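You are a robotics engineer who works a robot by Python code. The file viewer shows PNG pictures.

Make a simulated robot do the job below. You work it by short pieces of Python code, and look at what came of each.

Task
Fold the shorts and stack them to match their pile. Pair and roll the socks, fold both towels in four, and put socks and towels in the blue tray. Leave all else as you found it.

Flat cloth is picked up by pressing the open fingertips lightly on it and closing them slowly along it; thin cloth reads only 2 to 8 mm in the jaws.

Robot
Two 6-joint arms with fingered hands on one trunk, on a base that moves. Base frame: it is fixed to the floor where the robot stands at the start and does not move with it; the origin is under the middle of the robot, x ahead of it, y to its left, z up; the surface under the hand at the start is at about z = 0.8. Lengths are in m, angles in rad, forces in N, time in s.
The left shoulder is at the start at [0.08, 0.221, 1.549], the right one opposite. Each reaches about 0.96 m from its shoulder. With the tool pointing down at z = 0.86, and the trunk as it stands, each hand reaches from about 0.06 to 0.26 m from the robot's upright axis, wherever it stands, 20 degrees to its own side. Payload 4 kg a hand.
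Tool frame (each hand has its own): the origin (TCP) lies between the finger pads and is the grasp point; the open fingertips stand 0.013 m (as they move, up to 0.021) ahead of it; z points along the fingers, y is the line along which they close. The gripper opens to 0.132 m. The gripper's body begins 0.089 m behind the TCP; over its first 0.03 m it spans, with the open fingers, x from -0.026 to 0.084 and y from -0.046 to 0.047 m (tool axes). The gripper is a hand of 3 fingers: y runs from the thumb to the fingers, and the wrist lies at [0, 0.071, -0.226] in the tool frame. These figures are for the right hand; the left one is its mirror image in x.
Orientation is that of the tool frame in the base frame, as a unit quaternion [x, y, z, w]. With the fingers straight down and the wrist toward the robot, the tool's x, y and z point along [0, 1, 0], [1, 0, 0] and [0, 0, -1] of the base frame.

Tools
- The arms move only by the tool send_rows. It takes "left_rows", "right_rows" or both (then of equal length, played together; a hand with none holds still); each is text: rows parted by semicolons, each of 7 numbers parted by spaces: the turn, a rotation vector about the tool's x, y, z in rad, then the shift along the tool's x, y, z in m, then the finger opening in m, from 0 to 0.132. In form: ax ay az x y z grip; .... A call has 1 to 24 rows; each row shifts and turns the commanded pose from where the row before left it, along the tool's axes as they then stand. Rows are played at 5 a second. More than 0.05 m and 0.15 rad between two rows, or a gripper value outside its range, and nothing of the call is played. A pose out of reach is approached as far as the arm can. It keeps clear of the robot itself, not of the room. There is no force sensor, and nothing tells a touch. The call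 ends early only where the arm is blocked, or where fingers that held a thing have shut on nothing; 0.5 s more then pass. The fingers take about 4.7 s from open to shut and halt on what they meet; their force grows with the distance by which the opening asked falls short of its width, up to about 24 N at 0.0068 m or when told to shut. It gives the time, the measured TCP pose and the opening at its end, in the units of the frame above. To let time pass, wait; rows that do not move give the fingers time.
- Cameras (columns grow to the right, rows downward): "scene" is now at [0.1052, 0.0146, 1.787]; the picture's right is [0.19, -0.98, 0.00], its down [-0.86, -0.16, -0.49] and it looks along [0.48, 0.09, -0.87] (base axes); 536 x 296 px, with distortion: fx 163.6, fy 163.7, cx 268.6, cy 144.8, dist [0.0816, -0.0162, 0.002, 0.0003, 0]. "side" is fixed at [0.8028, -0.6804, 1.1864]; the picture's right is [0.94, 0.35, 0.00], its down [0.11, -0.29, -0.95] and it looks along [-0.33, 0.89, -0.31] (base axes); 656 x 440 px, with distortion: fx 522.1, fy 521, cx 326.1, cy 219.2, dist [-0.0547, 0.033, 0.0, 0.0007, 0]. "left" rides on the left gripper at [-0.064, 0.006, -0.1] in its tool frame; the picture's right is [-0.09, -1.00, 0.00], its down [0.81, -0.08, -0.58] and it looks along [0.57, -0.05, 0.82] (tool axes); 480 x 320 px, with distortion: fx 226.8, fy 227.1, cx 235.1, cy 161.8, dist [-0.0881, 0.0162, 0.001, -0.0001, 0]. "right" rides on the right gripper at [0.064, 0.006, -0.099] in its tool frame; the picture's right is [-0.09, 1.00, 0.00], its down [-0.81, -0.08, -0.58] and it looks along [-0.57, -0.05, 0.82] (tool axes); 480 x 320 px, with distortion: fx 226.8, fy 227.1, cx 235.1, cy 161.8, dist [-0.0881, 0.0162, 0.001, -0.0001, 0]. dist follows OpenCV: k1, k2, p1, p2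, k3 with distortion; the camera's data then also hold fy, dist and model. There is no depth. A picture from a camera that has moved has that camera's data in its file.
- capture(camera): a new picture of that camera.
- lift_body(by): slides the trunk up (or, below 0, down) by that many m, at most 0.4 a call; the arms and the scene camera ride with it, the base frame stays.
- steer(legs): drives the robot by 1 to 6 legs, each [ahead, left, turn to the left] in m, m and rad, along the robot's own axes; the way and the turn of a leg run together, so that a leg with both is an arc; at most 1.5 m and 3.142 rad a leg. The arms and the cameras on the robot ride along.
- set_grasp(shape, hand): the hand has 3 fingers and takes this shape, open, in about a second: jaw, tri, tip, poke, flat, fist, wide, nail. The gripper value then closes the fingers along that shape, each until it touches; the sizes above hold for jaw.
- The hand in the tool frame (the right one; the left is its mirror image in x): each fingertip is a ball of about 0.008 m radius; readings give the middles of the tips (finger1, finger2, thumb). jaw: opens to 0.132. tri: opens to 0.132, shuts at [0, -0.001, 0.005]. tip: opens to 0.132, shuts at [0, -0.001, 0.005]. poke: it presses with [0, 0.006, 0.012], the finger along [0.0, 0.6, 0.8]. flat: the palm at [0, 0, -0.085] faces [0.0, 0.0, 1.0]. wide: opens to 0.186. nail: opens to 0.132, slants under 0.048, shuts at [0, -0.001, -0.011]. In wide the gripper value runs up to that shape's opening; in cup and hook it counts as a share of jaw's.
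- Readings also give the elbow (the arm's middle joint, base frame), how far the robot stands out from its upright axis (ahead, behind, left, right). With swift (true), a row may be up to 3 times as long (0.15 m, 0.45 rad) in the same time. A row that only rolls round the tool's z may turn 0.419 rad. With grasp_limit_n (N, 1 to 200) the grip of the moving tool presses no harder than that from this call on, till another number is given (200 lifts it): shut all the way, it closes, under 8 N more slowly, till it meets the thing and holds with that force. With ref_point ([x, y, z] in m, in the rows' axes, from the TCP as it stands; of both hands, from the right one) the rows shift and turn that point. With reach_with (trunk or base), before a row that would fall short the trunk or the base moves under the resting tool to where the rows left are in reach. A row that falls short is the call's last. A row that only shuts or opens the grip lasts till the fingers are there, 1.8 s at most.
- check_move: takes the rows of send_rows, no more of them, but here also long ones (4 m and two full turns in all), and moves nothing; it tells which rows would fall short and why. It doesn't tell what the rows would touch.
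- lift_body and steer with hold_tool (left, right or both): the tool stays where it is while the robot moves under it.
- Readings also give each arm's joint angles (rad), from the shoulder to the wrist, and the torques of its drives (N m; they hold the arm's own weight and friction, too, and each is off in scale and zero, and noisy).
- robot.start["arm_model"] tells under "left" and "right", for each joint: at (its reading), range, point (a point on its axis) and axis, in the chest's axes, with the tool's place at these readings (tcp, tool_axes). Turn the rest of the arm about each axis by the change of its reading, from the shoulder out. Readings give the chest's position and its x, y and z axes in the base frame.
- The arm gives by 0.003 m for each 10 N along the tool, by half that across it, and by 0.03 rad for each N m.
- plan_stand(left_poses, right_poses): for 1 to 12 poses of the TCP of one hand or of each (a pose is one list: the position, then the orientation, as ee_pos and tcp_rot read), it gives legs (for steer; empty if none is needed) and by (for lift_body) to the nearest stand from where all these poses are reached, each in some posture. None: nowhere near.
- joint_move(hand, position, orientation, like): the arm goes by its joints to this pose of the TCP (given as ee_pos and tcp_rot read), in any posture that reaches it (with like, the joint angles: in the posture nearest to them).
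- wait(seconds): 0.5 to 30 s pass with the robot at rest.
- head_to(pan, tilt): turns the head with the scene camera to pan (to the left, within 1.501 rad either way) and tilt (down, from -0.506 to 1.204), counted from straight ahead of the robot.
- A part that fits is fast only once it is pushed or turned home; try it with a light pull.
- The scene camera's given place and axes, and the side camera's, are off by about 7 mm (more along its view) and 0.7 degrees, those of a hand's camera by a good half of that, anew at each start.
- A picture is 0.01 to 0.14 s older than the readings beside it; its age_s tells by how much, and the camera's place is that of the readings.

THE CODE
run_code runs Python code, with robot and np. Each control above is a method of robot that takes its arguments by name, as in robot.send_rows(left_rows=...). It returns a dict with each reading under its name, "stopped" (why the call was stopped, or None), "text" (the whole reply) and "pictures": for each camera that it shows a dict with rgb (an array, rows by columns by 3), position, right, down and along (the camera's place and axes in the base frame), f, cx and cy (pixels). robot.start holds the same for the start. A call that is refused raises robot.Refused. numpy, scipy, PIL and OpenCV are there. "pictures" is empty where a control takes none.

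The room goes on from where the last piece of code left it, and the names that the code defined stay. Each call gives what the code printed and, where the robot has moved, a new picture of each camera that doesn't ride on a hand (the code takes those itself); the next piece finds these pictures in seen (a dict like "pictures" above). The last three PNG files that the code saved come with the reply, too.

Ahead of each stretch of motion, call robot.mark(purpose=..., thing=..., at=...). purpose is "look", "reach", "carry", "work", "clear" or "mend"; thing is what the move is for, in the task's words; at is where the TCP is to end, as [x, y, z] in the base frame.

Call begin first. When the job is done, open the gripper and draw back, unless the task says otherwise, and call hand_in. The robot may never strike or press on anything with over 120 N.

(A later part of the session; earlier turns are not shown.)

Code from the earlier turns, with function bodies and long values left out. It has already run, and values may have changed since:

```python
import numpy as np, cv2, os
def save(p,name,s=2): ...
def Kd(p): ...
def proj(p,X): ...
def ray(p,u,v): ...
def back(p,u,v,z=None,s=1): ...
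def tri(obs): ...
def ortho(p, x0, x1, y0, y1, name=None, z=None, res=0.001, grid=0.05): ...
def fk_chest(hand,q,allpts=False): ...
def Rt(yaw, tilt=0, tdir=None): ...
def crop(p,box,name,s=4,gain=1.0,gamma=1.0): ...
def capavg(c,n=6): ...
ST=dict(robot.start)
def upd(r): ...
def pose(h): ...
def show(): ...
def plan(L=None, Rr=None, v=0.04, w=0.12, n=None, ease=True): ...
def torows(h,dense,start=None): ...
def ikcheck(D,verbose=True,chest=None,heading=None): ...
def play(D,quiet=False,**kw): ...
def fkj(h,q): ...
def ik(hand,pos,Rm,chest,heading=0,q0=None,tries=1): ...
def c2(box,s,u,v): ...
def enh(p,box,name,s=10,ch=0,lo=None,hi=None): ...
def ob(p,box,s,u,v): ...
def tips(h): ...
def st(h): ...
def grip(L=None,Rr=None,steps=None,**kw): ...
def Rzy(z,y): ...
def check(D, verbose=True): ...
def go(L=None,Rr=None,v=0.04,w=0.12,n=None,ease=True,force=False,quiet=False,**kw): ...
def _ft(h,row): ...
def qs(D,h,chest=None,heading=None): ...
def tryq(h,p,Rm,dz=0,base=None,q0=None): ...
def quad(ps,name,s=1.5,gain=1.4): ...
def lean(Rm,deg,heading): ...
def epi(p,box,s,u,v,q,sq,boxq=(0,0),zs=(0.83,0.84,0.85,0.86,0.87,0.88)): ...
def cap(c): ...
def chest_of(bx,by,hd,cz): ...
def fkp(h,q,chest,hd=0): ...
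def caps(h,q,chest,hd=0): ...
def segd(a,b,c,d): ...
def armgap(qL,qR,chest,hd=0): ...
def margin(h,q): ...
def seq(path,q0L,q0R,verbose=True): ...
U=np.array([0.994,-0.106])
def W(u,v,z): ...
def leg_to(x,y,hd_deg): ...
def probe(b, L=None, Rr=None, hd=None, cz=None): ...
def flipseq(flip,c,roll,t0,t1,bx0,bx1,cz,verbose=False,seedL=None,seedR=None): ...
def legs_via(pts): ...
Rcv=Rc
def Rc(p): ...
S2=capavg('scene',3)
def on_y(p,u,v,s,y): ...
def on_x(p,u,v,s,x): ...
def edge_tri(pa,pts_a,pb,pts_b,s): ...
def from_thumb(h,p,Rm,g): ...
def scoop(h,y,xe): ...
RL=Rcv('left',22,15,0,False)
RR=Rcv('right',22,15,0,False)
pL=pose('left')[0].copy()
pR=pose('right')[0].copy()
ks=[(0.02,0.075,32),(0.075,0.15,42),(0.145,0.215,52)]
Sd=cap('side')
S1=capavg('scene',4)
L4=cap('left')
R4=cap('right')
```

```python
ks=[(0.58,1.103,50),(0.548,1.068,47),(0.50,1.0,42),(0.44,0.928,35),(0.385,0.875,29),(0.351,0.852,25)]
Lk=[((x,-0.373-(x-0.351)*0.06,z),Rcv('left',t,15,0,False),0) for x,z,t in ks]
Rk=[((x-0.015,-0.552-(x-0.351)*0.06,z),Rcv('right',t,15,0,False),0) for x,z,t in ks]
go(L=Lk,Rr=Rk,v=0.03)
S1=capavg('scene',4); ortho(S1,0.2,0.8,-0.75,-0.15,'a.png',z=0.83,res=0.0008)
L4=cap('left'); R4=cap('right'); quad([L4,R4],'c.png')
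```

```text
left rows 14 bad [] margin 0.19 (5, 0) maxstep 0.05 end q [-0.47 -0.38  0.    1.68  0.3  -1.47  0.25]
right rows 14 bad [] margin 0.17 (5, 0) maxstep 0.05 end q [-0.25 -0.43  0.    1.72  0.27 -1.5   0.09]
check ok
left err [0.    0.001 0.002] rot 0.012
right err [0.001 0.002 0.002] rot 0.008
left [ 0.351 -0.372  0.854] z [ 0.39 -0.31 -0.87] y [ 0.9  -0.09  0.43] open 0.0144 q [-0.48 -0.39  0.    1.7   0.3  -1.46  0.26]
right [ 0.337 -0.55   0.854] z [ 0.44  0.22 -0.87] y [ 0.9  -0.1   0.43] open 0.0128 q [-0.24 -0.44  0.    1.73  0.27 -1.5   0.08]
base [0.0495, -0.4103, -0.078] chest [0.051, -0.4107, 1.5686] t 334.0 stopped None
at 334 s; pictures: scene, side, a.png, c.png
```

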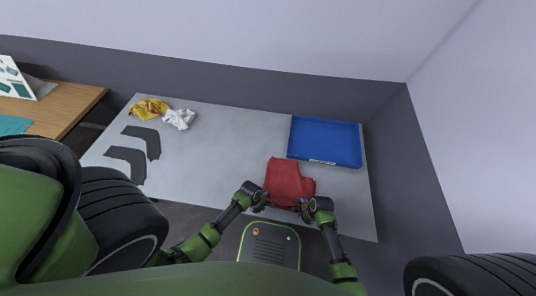

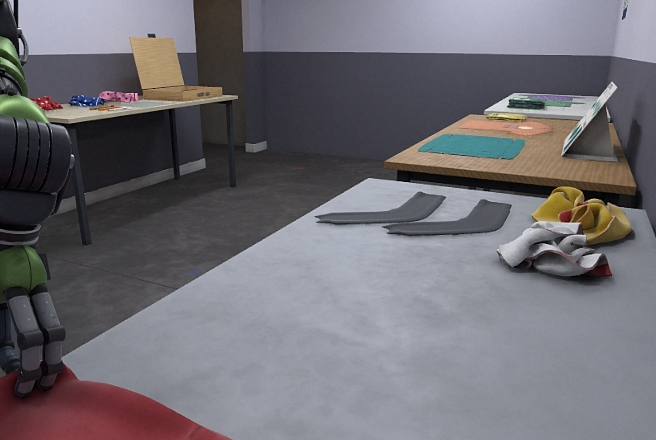

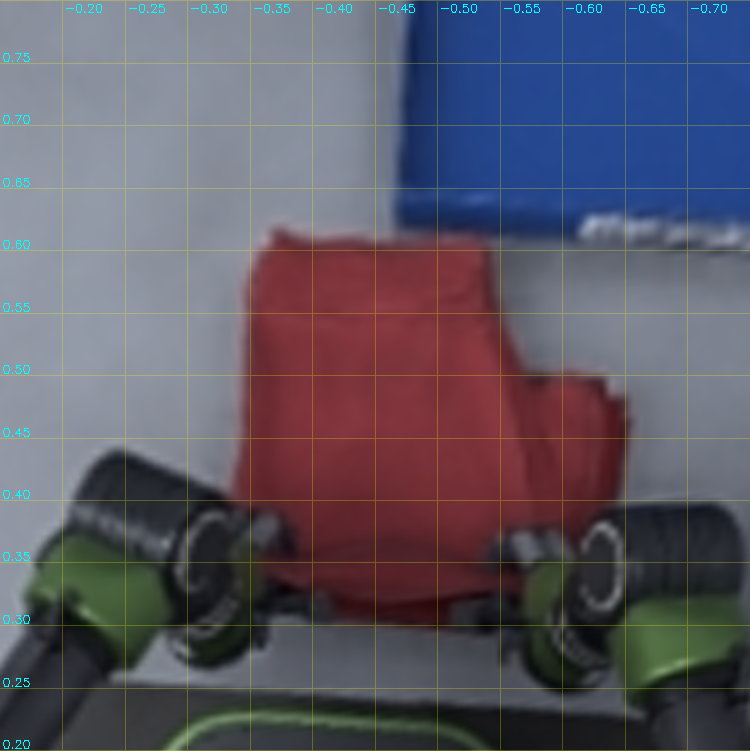

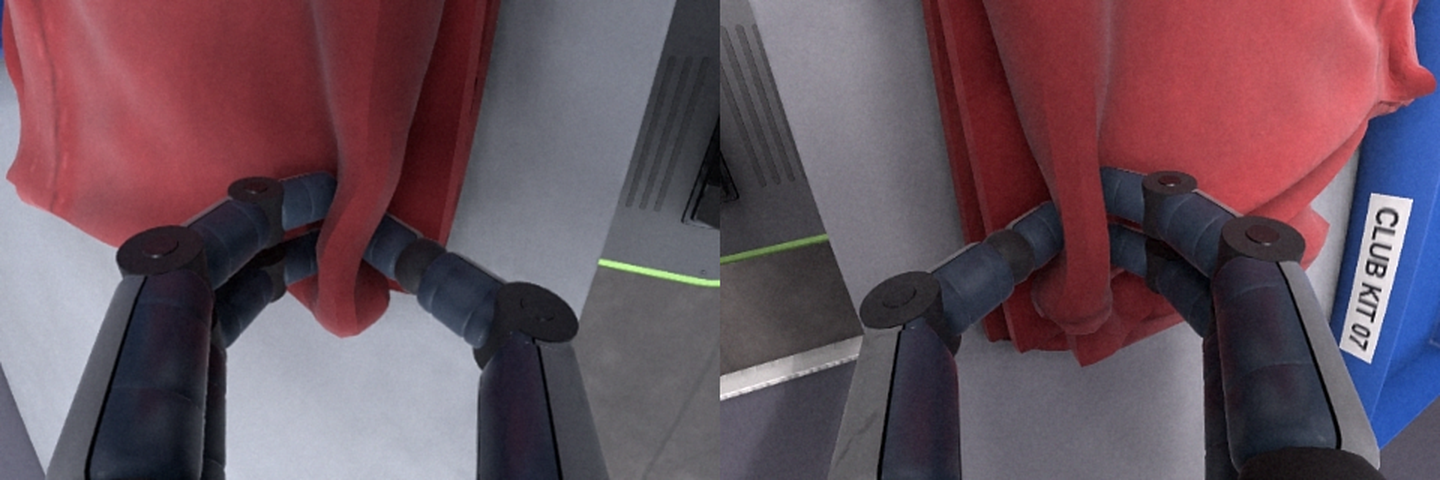

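```python
RL=Rcv('left',25,15,0,False); RR=Rcv('right',25,15,0,False)
go(L=[((0.339,-0.372,0.851),RL,0)],Rr=[((0.321,-0.551,0.851),RR,0)],v=0.01,quiet=True)
robot.mark(purpose='clear',thing='shorts',at=[0.32,-0.36,0.97])
grip(L=[0.04],Rr=[0.04])
go(L=[((0.32,-0.369,0.862),RL,0.05),((0.315,-0.36,0.90),Rcv('left',28,15,0,False),0.055),((0.37,-0.33,0.99),Rcv('left',35,15,0,False),0.055)],
   Rr=[((0.302,-0.548,0.862),RR,0.05),((0.297,-0.55,0.90),Rcv('right',28,15,0,False),0.055),((0.35,-0.58,0.99),Rcv('right',35,15,0,False),0.055)],v=0.03)
S1=capavg('scene',6); ortho(S1,0.2,0.8,-0.75,-0.15,'a.png',z=0.835,res=0.0008)
L4=cap('left'); R4=cap('right'); quad([L4,R4],'c.png')
```

```text
check ok
left rows 7 bad [] margin 0.34 (5, 6) maxstep 0.11 end q [-0.31 -0.55  0.    2.17  0.22 -1.66  0.14]
right rows 7 bad [] margin 0.33 (5, 6) maxstep 0.11 end q [-0.12 -0.58  0.    2.19  0.21 -1.68  0.  ]
check ok
left err [ 0.001 -0.    -0.   ] rot 0.005
right err [-0.001  0.     0.001] rot 0.004
left [ 0.371 -0.33   0.99 ] z [ 0.52 -0.32 -0.79] y [ 0.81 -0.09  0.57] open 0.0548 q [-0.32 -0.56  0.    2.18  0.22 -1.66  0.14]
right [ 0.349 -0.58   0.991] z [ 0.58  0.2  -0.79] y [ 0.81 -0.08  0.57] open 0.0548 q [-0.12 -0.6   0.    2.2   0.21 -1.67 -0.  ]
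base [0.0494, -0.4103, -0.078] chest [0.0502, -0.4108, 1.5684] t 341.5 stopped None
at 341 s; pictures: scene, side, a.png, c.png
```

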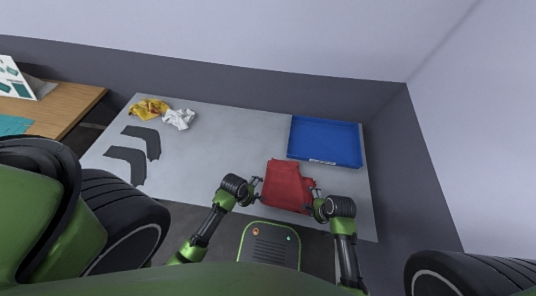

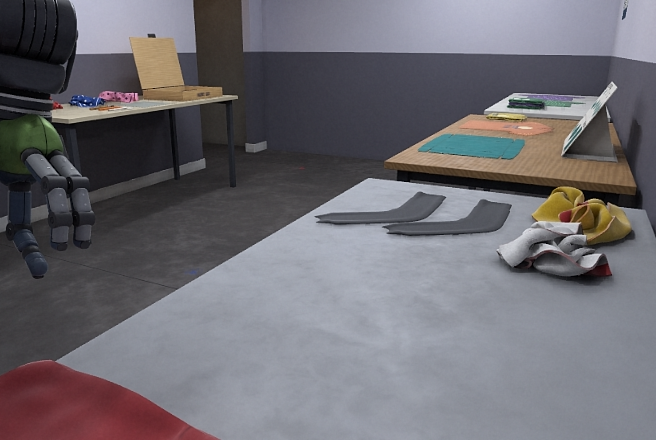

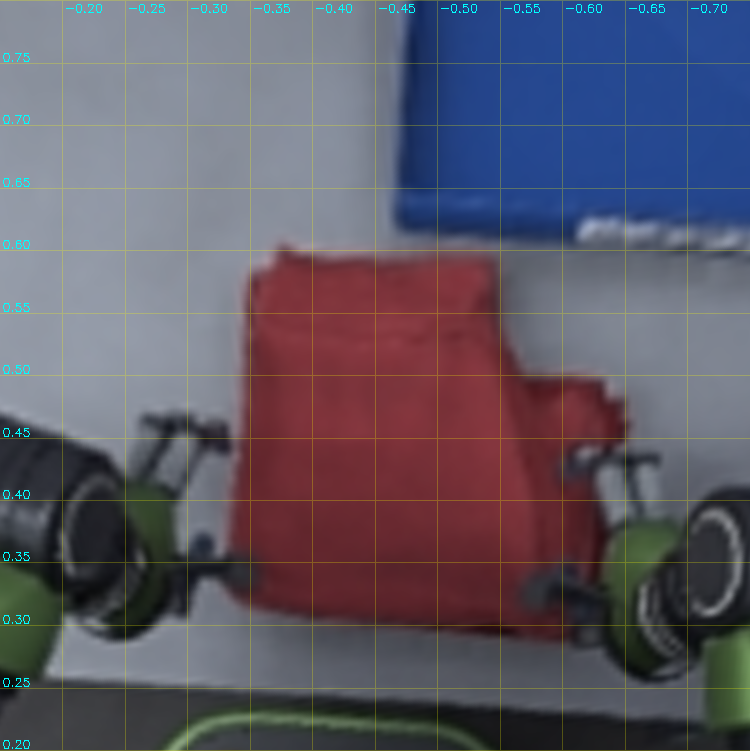

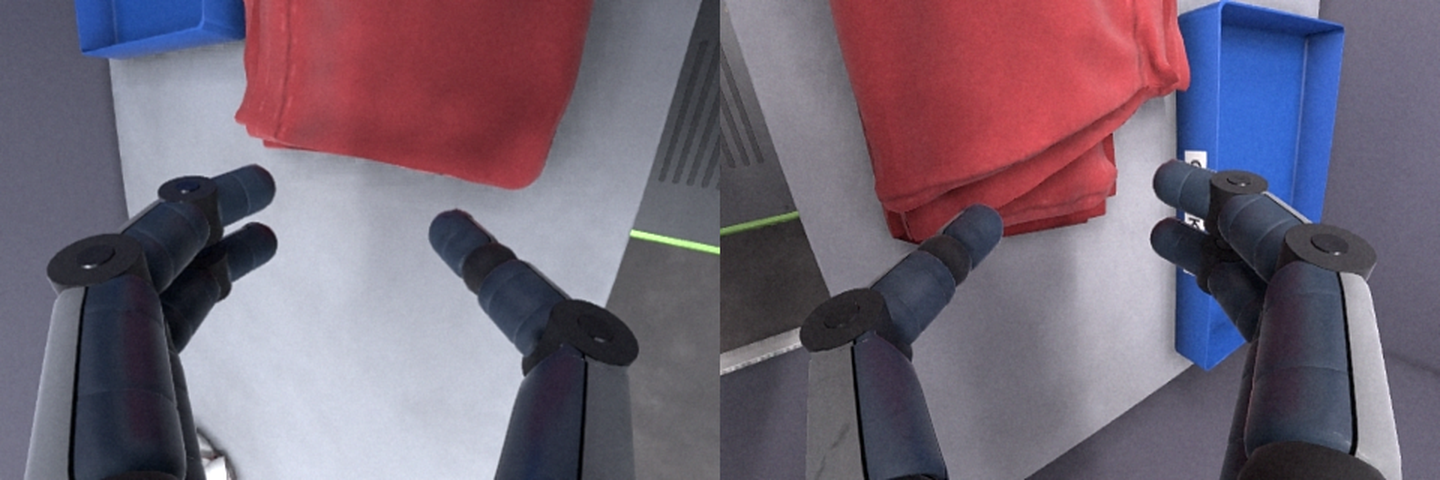

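```python
show()
S1=capavg('scene',6); Sd=capavg('side',4)
crop(S1,(40,70,220,230),'a.png',s=6,gain=1.4,gamma=0.7)
ortho(Sd,0.28,1.08,0.2,0.85,'b.png',z=0.805,res=0.0008)
crop(Sd,(300,170,656,300),'c.png',s=4,gain=1.2,gamma=0.8)
```

```text
left [ 0.371 -0.33   0.99 ] z [ 0.52 -0.32 -0.79] y [ 0.81 -0.09  0.57] open 0.0548 q [-0.32 -0.56  0.    2.18  0.22 -1.66  0.14]
right [ 0.349 -0.58   0.991] z [ 0.58  0.2  -0.79] y [ 0.81 -0.08  0.57] open 0.0548 q [-0.12 -0.6   0.    2.2   0.21 -1.67 -0.  ]
base [0.0494, -0.4103, -0.078] chest [0.0502, -0.4108, 1.5684] t 341.5 stopped None
at 341 s; pictures: a.png, b.png, c.png
```

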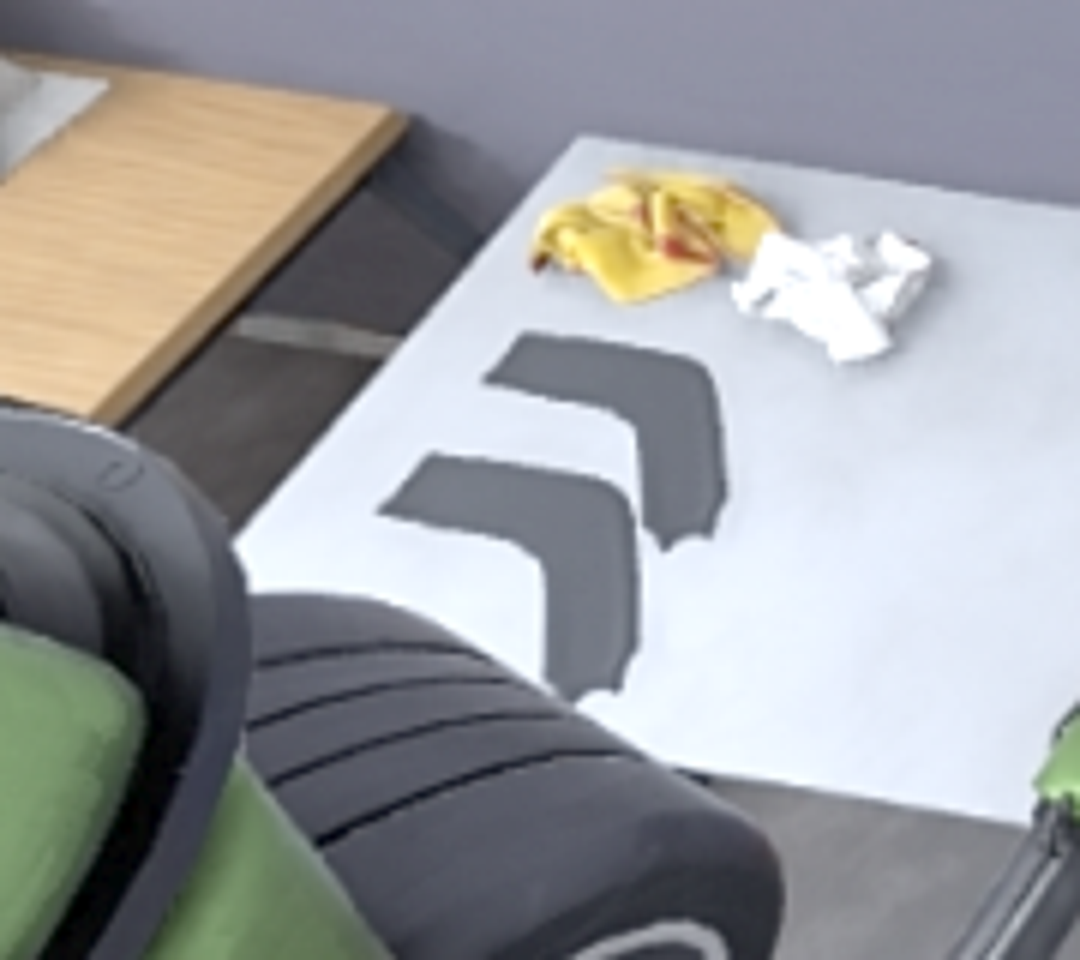

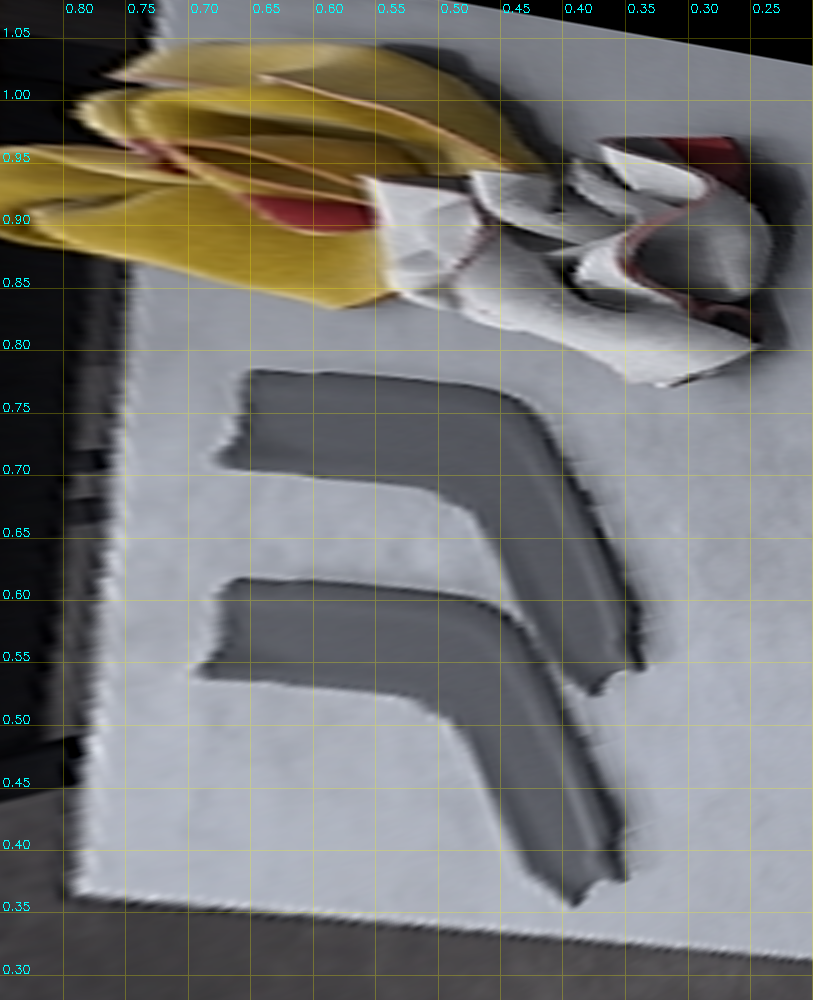

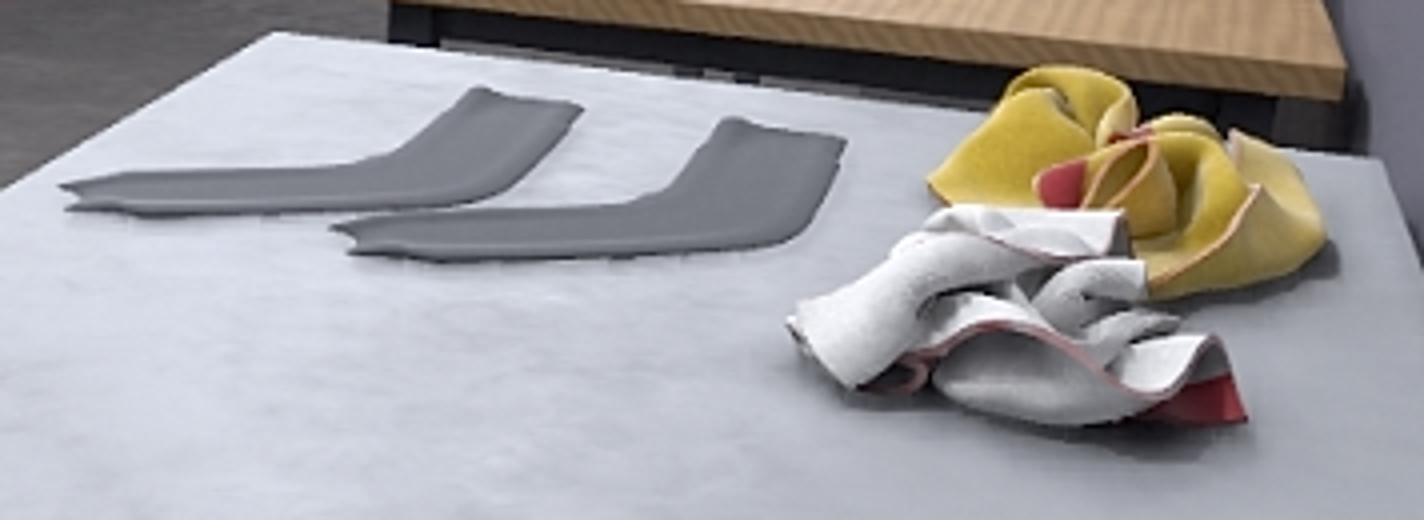

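```python
crop(S2,(90,110,330,296),'a.png',s=5,gain=1.6,gamma=0.6)
print(S2['position'])
```

```text
[-0.107 -0.044  1.663]
at 341 s; pictures: a.png
```

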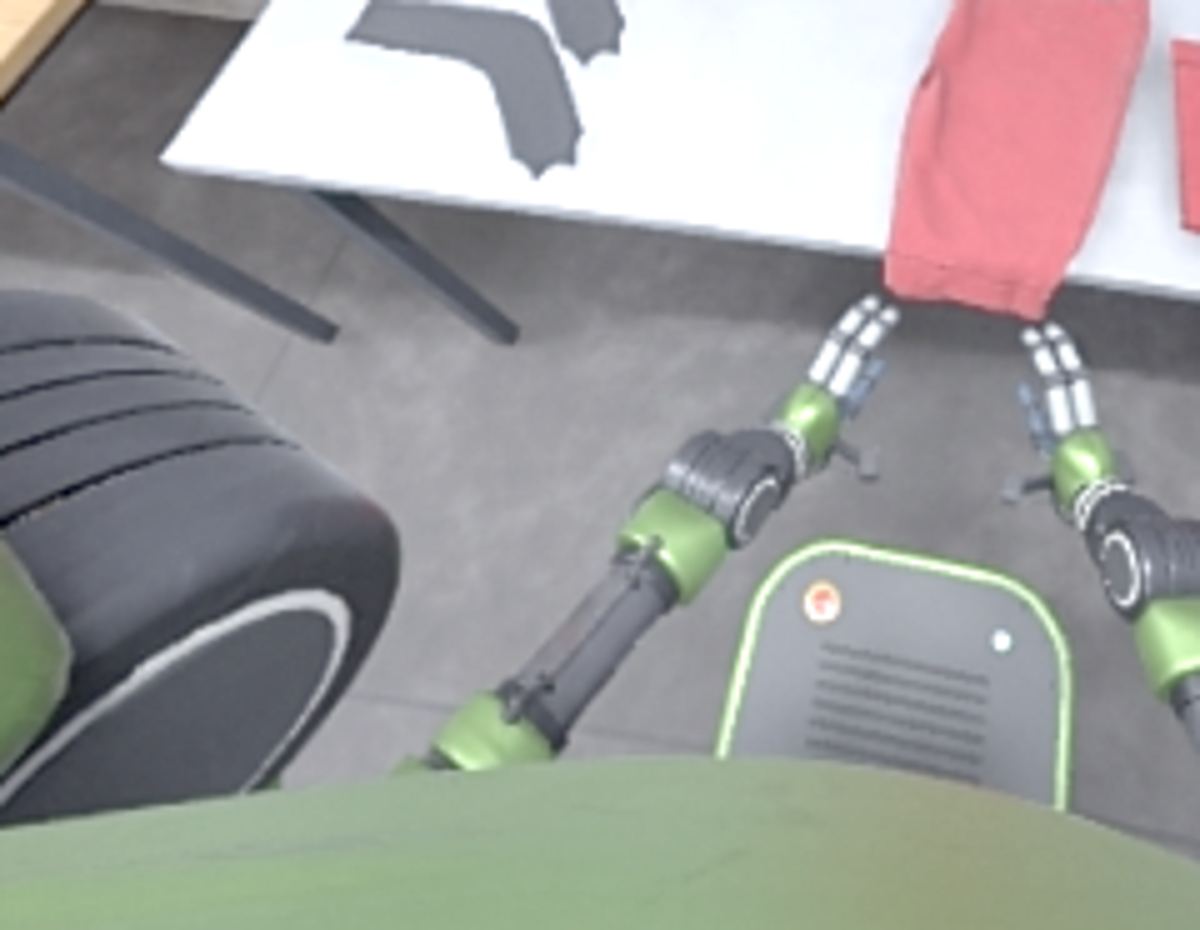

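```python
f=lambda u,v,z: np.round(back(S2,90+u/5,110+v/5,z),3)
print('leg',f(512,338,0),'wood leg',f(332,335,0),'table corner',f(163,160,0.801))
for z in (0.15,0.25):
    print(z,[f(u,v,z)[:2]-np.array([-0.207,-0.048]) for u,v in [(720,755),(755,605),(830,542),(1000,580),(1068,670),(1060,800)]])
print('wood corner',[np.round(back(S1,40+u/6,70+v/6,z),3) for u,v,z in [(90,420,0.8),(395,105,0.8)]])
```

```text
leg [0.383 0.781 0.   ] wood leg [0.368 1.139 0.   ] table corner [0.333 0.842 0.801]
0.15 [array([-0.047,  0.248]), array([0.142, 0.23 ]), array([0.24, 0.12]), array([ 0.207, -0.163]), array([ 0.095, -0.268]), array([-0.06, -0.25])]
0.25 [array([-0.038,  0.232]), array([0.14 , 0.215]), array([0.231, 0.112]), array([ 0.2  , -0.152]), array([ 0.096, -0.25 ]), array([-0.049, -0.233])]
wood corner [array([0.594, 1.072, 0.8  ]), array([1.101, 1.043, 0.8  ])]
at 341 s; pictures: none, as the robot has not moved
```

```python
robot.mark(purpose='reach',thing='socks',at=[0.742,0.655,0.815])
upd(robot.steer(legs=legs_via([(0.05,0.62,-20)]))); show()
S1=capavg('scene',6); Sd=capavg('side',3)
ortho(S1,0.28,1.08,0.15,0.9,'a.png',z=0.805,res=0.0008)
```

```text
left [0.378 0.607 0.99 ] z [ 0.42 -0.44 -0.79] y [ 0.76 -0.3   0.57] open 0.0548 q [-0.32 -0.56  0.    2.18  0.22 -1.66  0.14]
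right [0.291 0.372 0.99 ] z [ 0.61  0.04 -0.79] y [ 0.76 -0.29  0.57] open 0.0548 q [-0.12 -0.6   0.    2.2   0.21 -1.67  0.  ]
base [0.0479, 0.6149, -0.348] chest [0.0476, 0.6144, 1.5684] t 347.1 stopped None
at 347 s; pictures: scene, side, a.png
```

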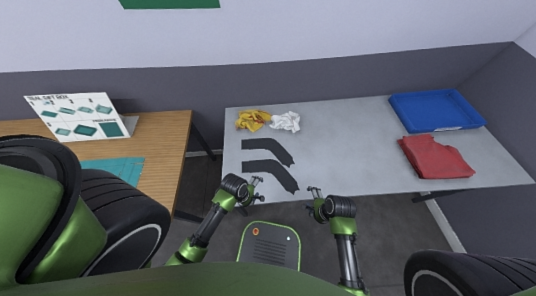

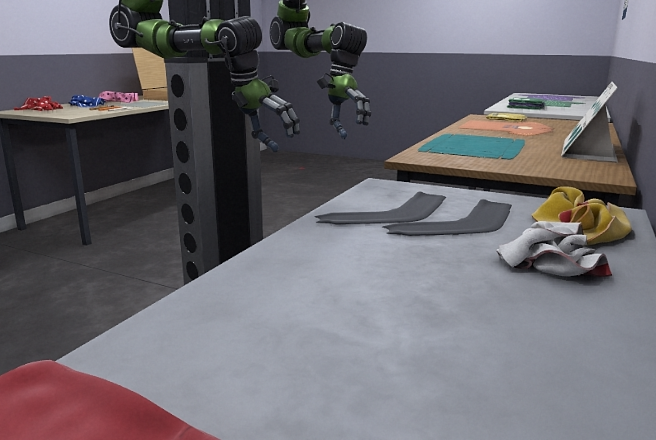

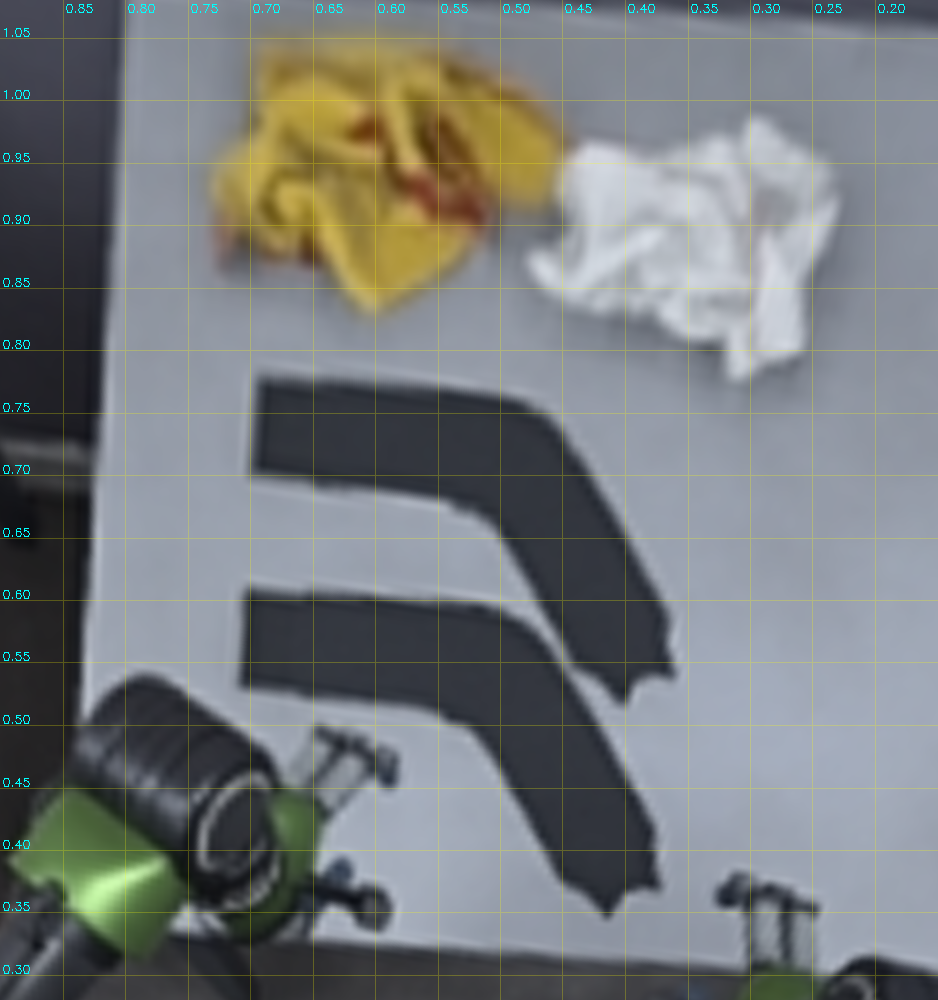

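```python
RLs=Rt(86,10,-4); RRs=Rt(-150,5,-20)
D=plan(L=[((0.56,0.66,1.02),Rt(30,28,-15),0.048),((0.73,0.68,1.015),Rt(86,14,-4),0.042)],Rr=[((0.42,0.38,1.02),Rt(-85,22,-20),0.048),((0.55,0.395,1.015),RRs,0.042)],v=0.045,w=0.145)
print(ikcheck(D))
if check(D):
    play(D,quiet=True); upd(robot.lift_body(by=-0.135)); show()
    L5=capavg('left',3); R5=capavg('right',3); quad([L5,R5],'c.png')
    ortho(L5,0.62,0.84,0.58,0.80,'a.png',z=0.806,res=0.0004,grid=0.02); ortho(R5,0.44,0.66,0.30,0.52,'b.png',z=0.806,res=0.0004,grid=0.02)
```

```text
left rows 18 bad [] margin 0.14 (5, 7) maxstep 0.10 end q [ 0.26  0.29  0.    1.42  0.7  -1.49  1.52]
right rows 18 bad [] margin 0.25 (5, 3) maxstep 0.16 end q [-0.32  0.13  0.    1.65  0.36 -1.11  2.51]
True
check ok
left [0.731 0.681 0.88 ] z [ 0.24 -0.02 -0.97] y [0.07 1.   0.  ] open 0.0424 q [ 0.26  0.28  0.    1.45  0.7  -1.5   1.53]
right [0.551 0.396 0.881] z [ 0.09 -0.03 -1.  ] y [-0.86 -0.5  -0.06] open 0.0416 q [-0.31  0.11  0.    1.69  0.36 -1.12  2.52]
base [0.0479, 0.615, -0.348] chest [0.0512, 0.6154, 1.4335] t 354.1 stopped None
at 354 s; pictures: scene, side, c.png, a.png, b.png
```

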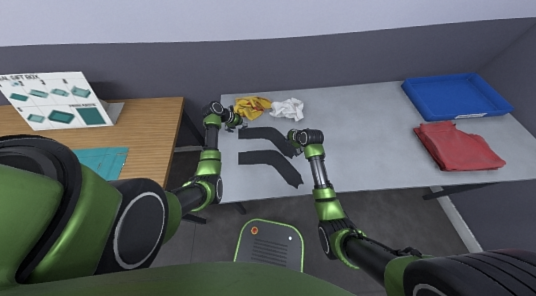

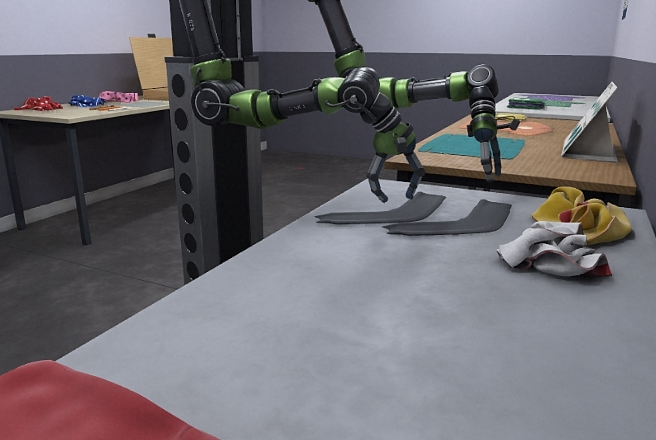

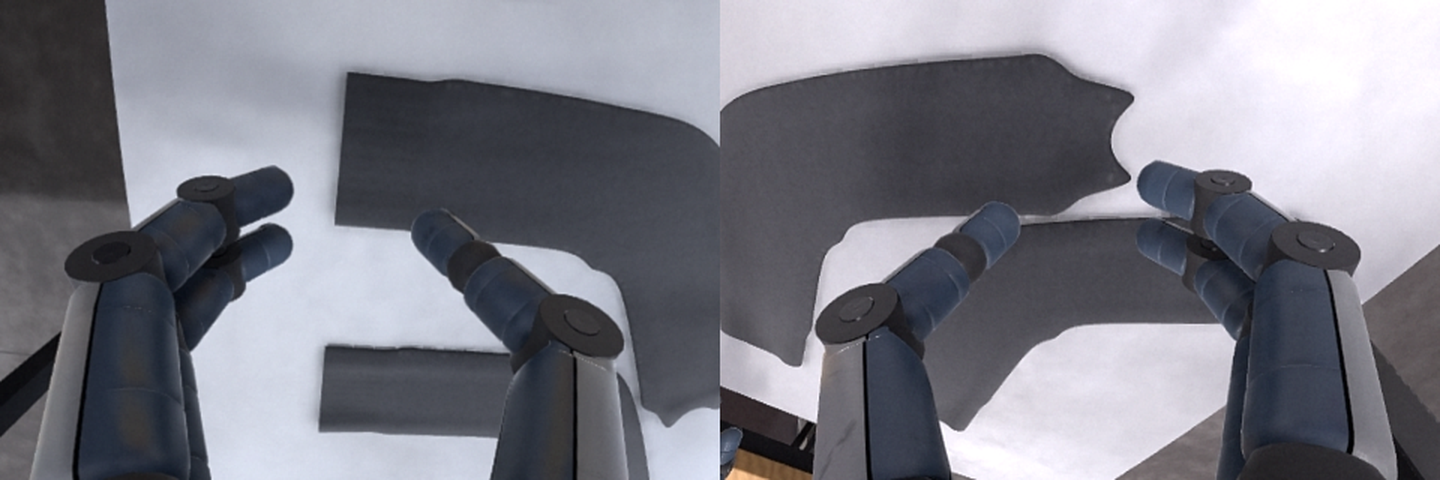

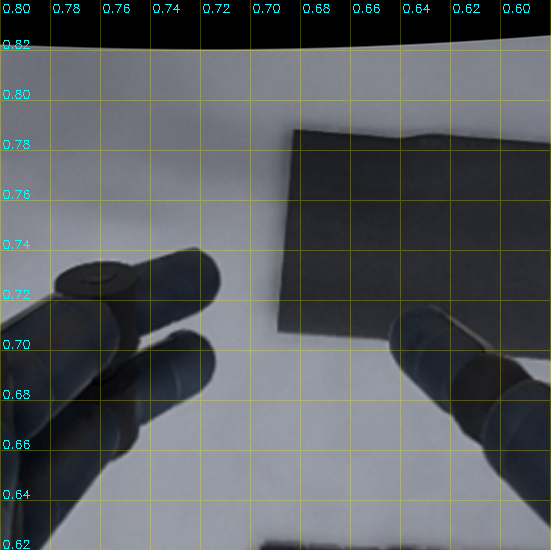

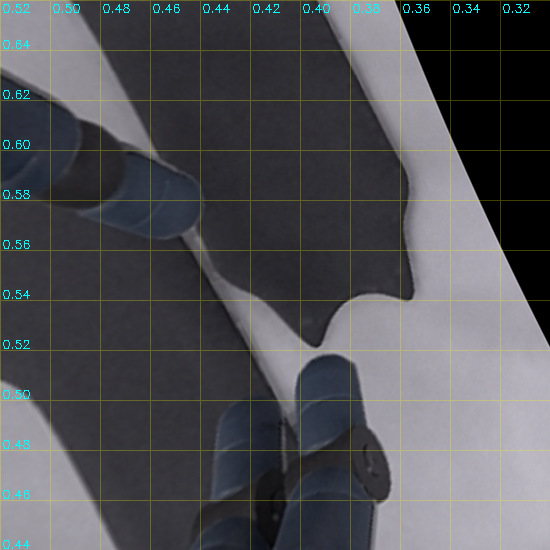

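```python
RLs=Rt(86,7,-4); RRs=Rt(-152,0,0)
go(L=[((0.744,0.671,0.84),RLs,0.042),((0.747,0.669,0.8135),RLs,0.042)],Rr=[((0.556,0.39,0.84),RRs,0.042),((0.558,0.39,0.813),RRs,0.042)],v=0.022,quiet=True)
print(tips('left'),tips('right'))
grip(L=[0.028,0.014,0],Rr=[0.028,0.014,0]); show()
quad([cap('left'),cap('right')],'c.png')
```

```text
check ok
[[0.761 0.697 0.814]
 [0.738 0.699 0.81 ]
 [0.746 0.639 0.812]] [[0.536 0.364 0.81 ]
 [0.525 0.386 0.81 ]
 [0.584 0.403 0.811]]
left [0.747 0.669 0.814] z [ 0.12 -0.01 -0.99] y [0.07 1.   0.  ] open 0.0084 q [ 0.24  0.43  0.    1.06  0.71 -1.38  1.46]
right [0.557 0.39  0.813] z [-0. -0. -1.] y [-0.88 -0.47  0.  ] open 0.0072 q [-0.29  0.18  0.    1.41  0.4  -1.    2.49]
base [0.0479, 0.615, -0.348] chest [0.0508, 0.6155, 1.4338] t 358.3 stopped None
at 358 s; pictures: scene, side, c.png
```

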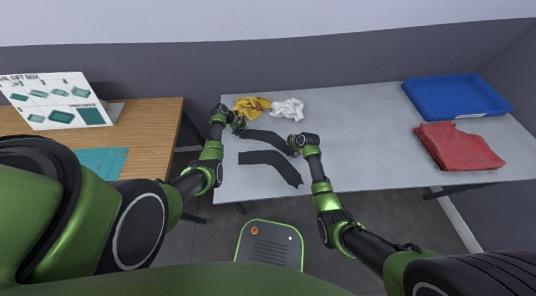

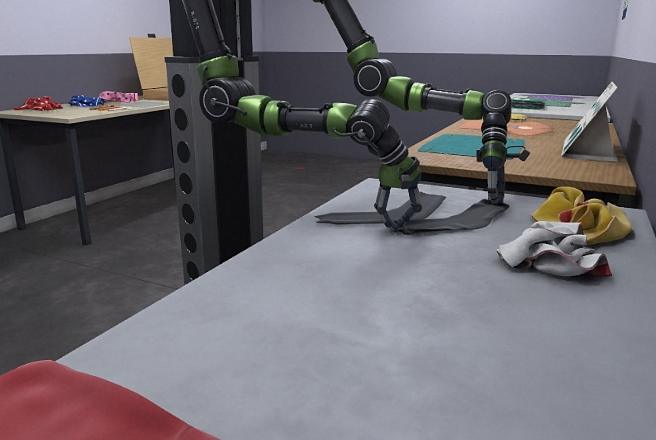

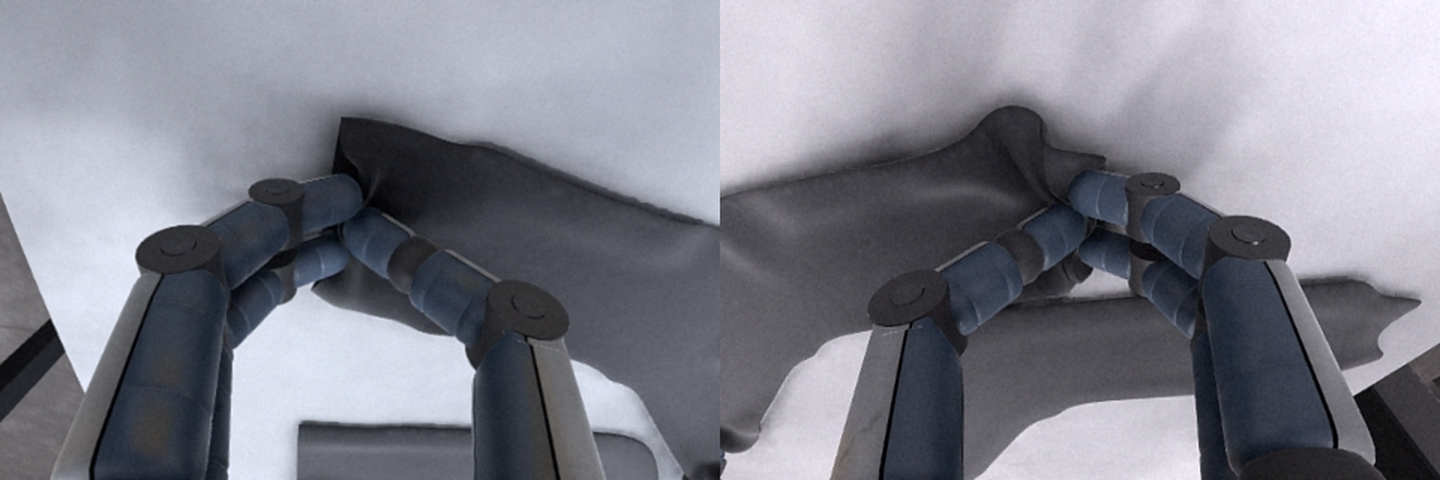

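```python
robot.mark(purpose='carry',thing='socks',at=[0.578,0.68,0.82])
pL=pose('left')[0].copy(); pR=pose('right')[0].copy()
nn=np.array([np.cos(np.radians(-34)),np.sin(np.radians(-34)),0]); cc=(pL-pR)/np.linalg.norm(pL-pR)
go(L=[(pL+[0,0,0.05]-cc*0.004,Rt(86,10,-4),0)],Rr=[(pR+[0,0,0.05]+cc*0.004,RRs,0)],v=0.015,quiet=True); show()
quad([cap('left'),cap('right')],'c.png'); Sd=cap('side'); crop(Sd,(300,130,560,270),'b.png',s=5,gain=1.2,gamma=0.8)
```

```text
check ok
left [0.744 0.666 0.863] z [ 0.17 -0.02 -0.99] y [ 0.07  1.   -0.01] open 0.0032 q [ 0.24  0.37  0.    1.28  0.7  -1.47  1.54]
right [0.559 0.393 0.862] z [-0. -0. -1.] y [-0.88 -0.47  0.  ] open 0.0068 q [-0.3   0.18  0.    1.56  0.37 -1.13  2.56]
base [0.0479, 0.615, -0.348] chest [0.0511, 0.6154, 1.4337] t 359.9 stopped None
at 360 s; pictures: scene, side, c.png, b.png
```

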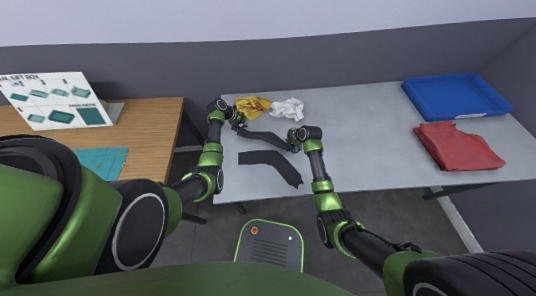

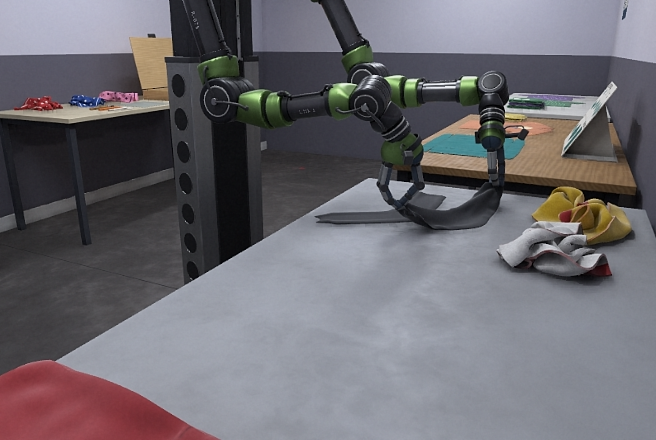

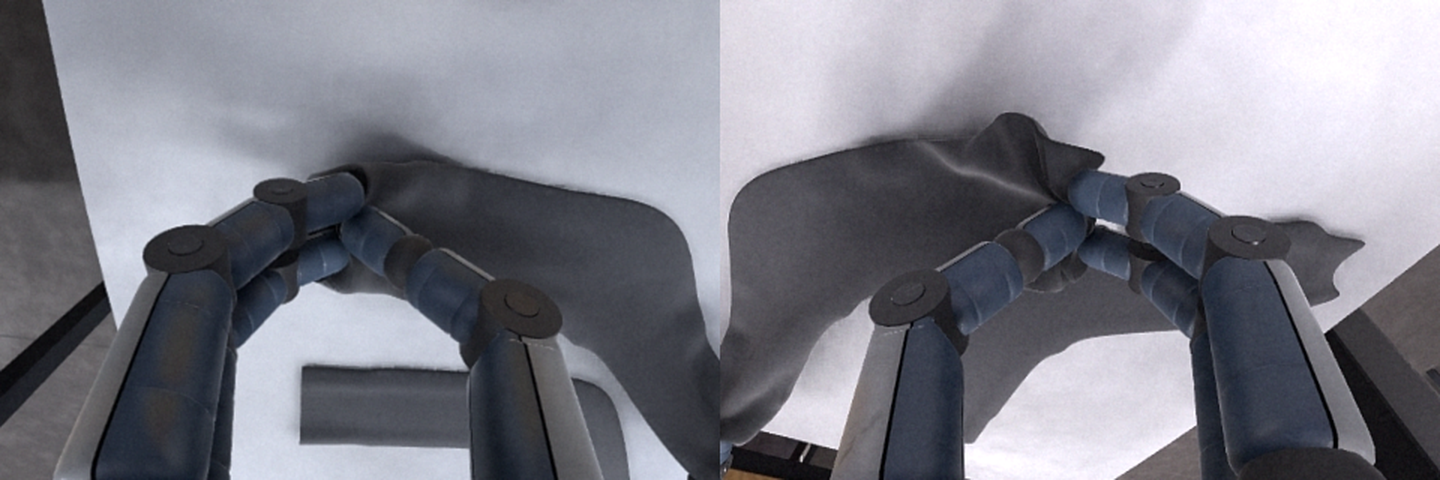

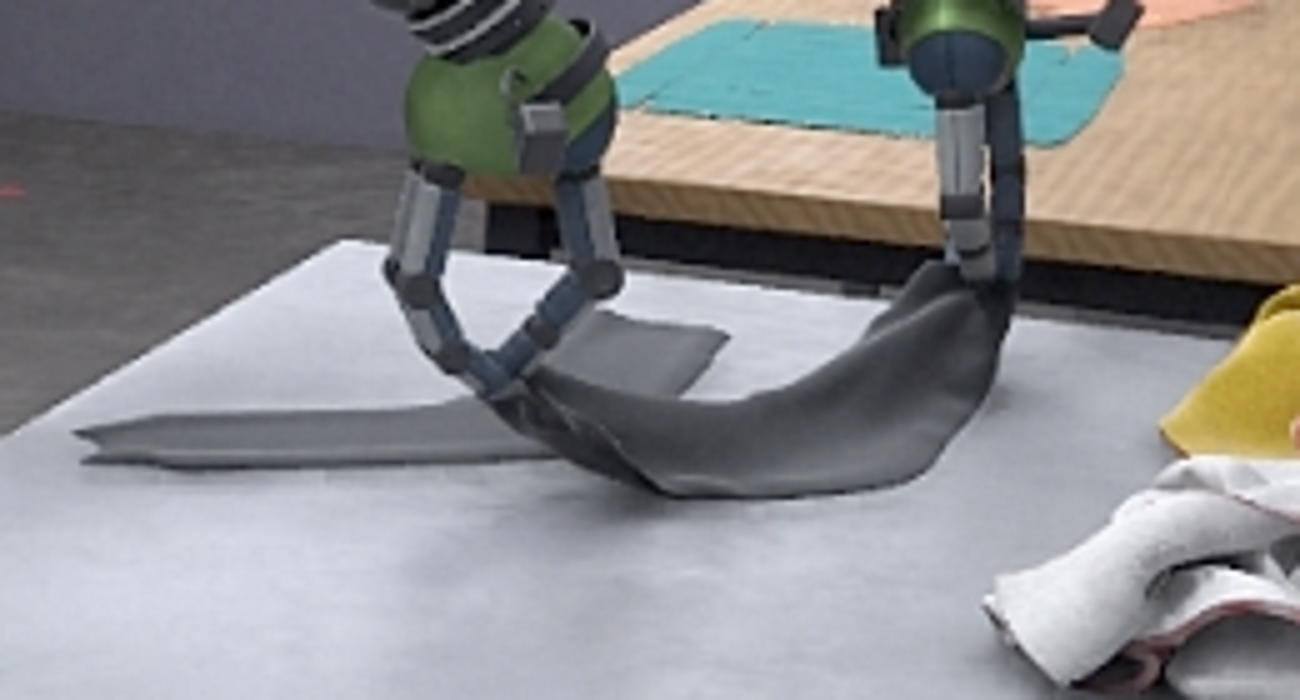

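```python
off=np.array([-0.170,0.0095,0]); tL=pL+off-np.array([0.001,0.010,0]); tR=pR+off+np.array([0.009,0.005,0])
ks=[(None,0.115),(0.085,0.125),(0.045,0.095),(0.015,0.052),(0.0,0.012)]
Lk=[];Rk=[]
for a,dz in ks:
    if a is None:
        Lk.append((pL+off*0.15-cc*0.008+[0,0,dz],Rt(86,12,-4),0)); Rk.append((pR+off*0.15+cc*0.008+[0,0,dz],Rt(-152,4,-20),0))
    else:
        Lk.append((tL+nn*a+[0,0,dz],Rt(86,10 if dz>0.05 else 5,-4),0)); Rk.append((tR+nn*a+[0,0,dz],Rt(-152,4 if dz>0.05 else 0,-20),0))
go(L=Lk,Rr=Rk,v=0.022)
quad([cap('left'),cap('right')],'c.png'); Sd=cap('side'); crop(Sd,(280,130,540,270),'b.png',s=5,gain=1.2,gamma=0.8)
S1=capavg('scene',4); ortho(S1,0.28,0.8,0.25,0.85,'a.png',z=0.808,res=0.0007)
```

```text
left rows 15 bad [] margin 0.38 (5, 7) maxstep 0.11 end q [ 0.2  -0.04  0.    1.69  0.69 -1.52  1.63]
right rows 15 bad [] margin 0.39 (6, 3) maxstep 0.10 end q [-0.31 -0.25  0.    1.9   0.38 -1.05  2.53]
check ok
left err [ 0. -0.  0.] rot 0.006
right err [-0.    -0.    -0.001] rot 0.005
left [0.576 0.668 0.826] z [ 0.09 -0.   -1.  ] y [0.07 1.   0.01] open 0.0032 q [ 0.19 -0.04  0.    1.7   0.68 -1.52  1.64]
right [0.396 0.404 0.824] z [ 0.  0. -1.] y [-0.88 -0.47 -0.  ] open 0.0068 q [-0.31 -0.26  0.    1.91  0.39 -1.05  2.52]
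base [0.0479, 0.615, -0.348] chest [0.0493, 0.6154, 1.4337] t 363.6 stopped None
at 364 s; pictures: scene, side, c.png, b.png, a.png
```

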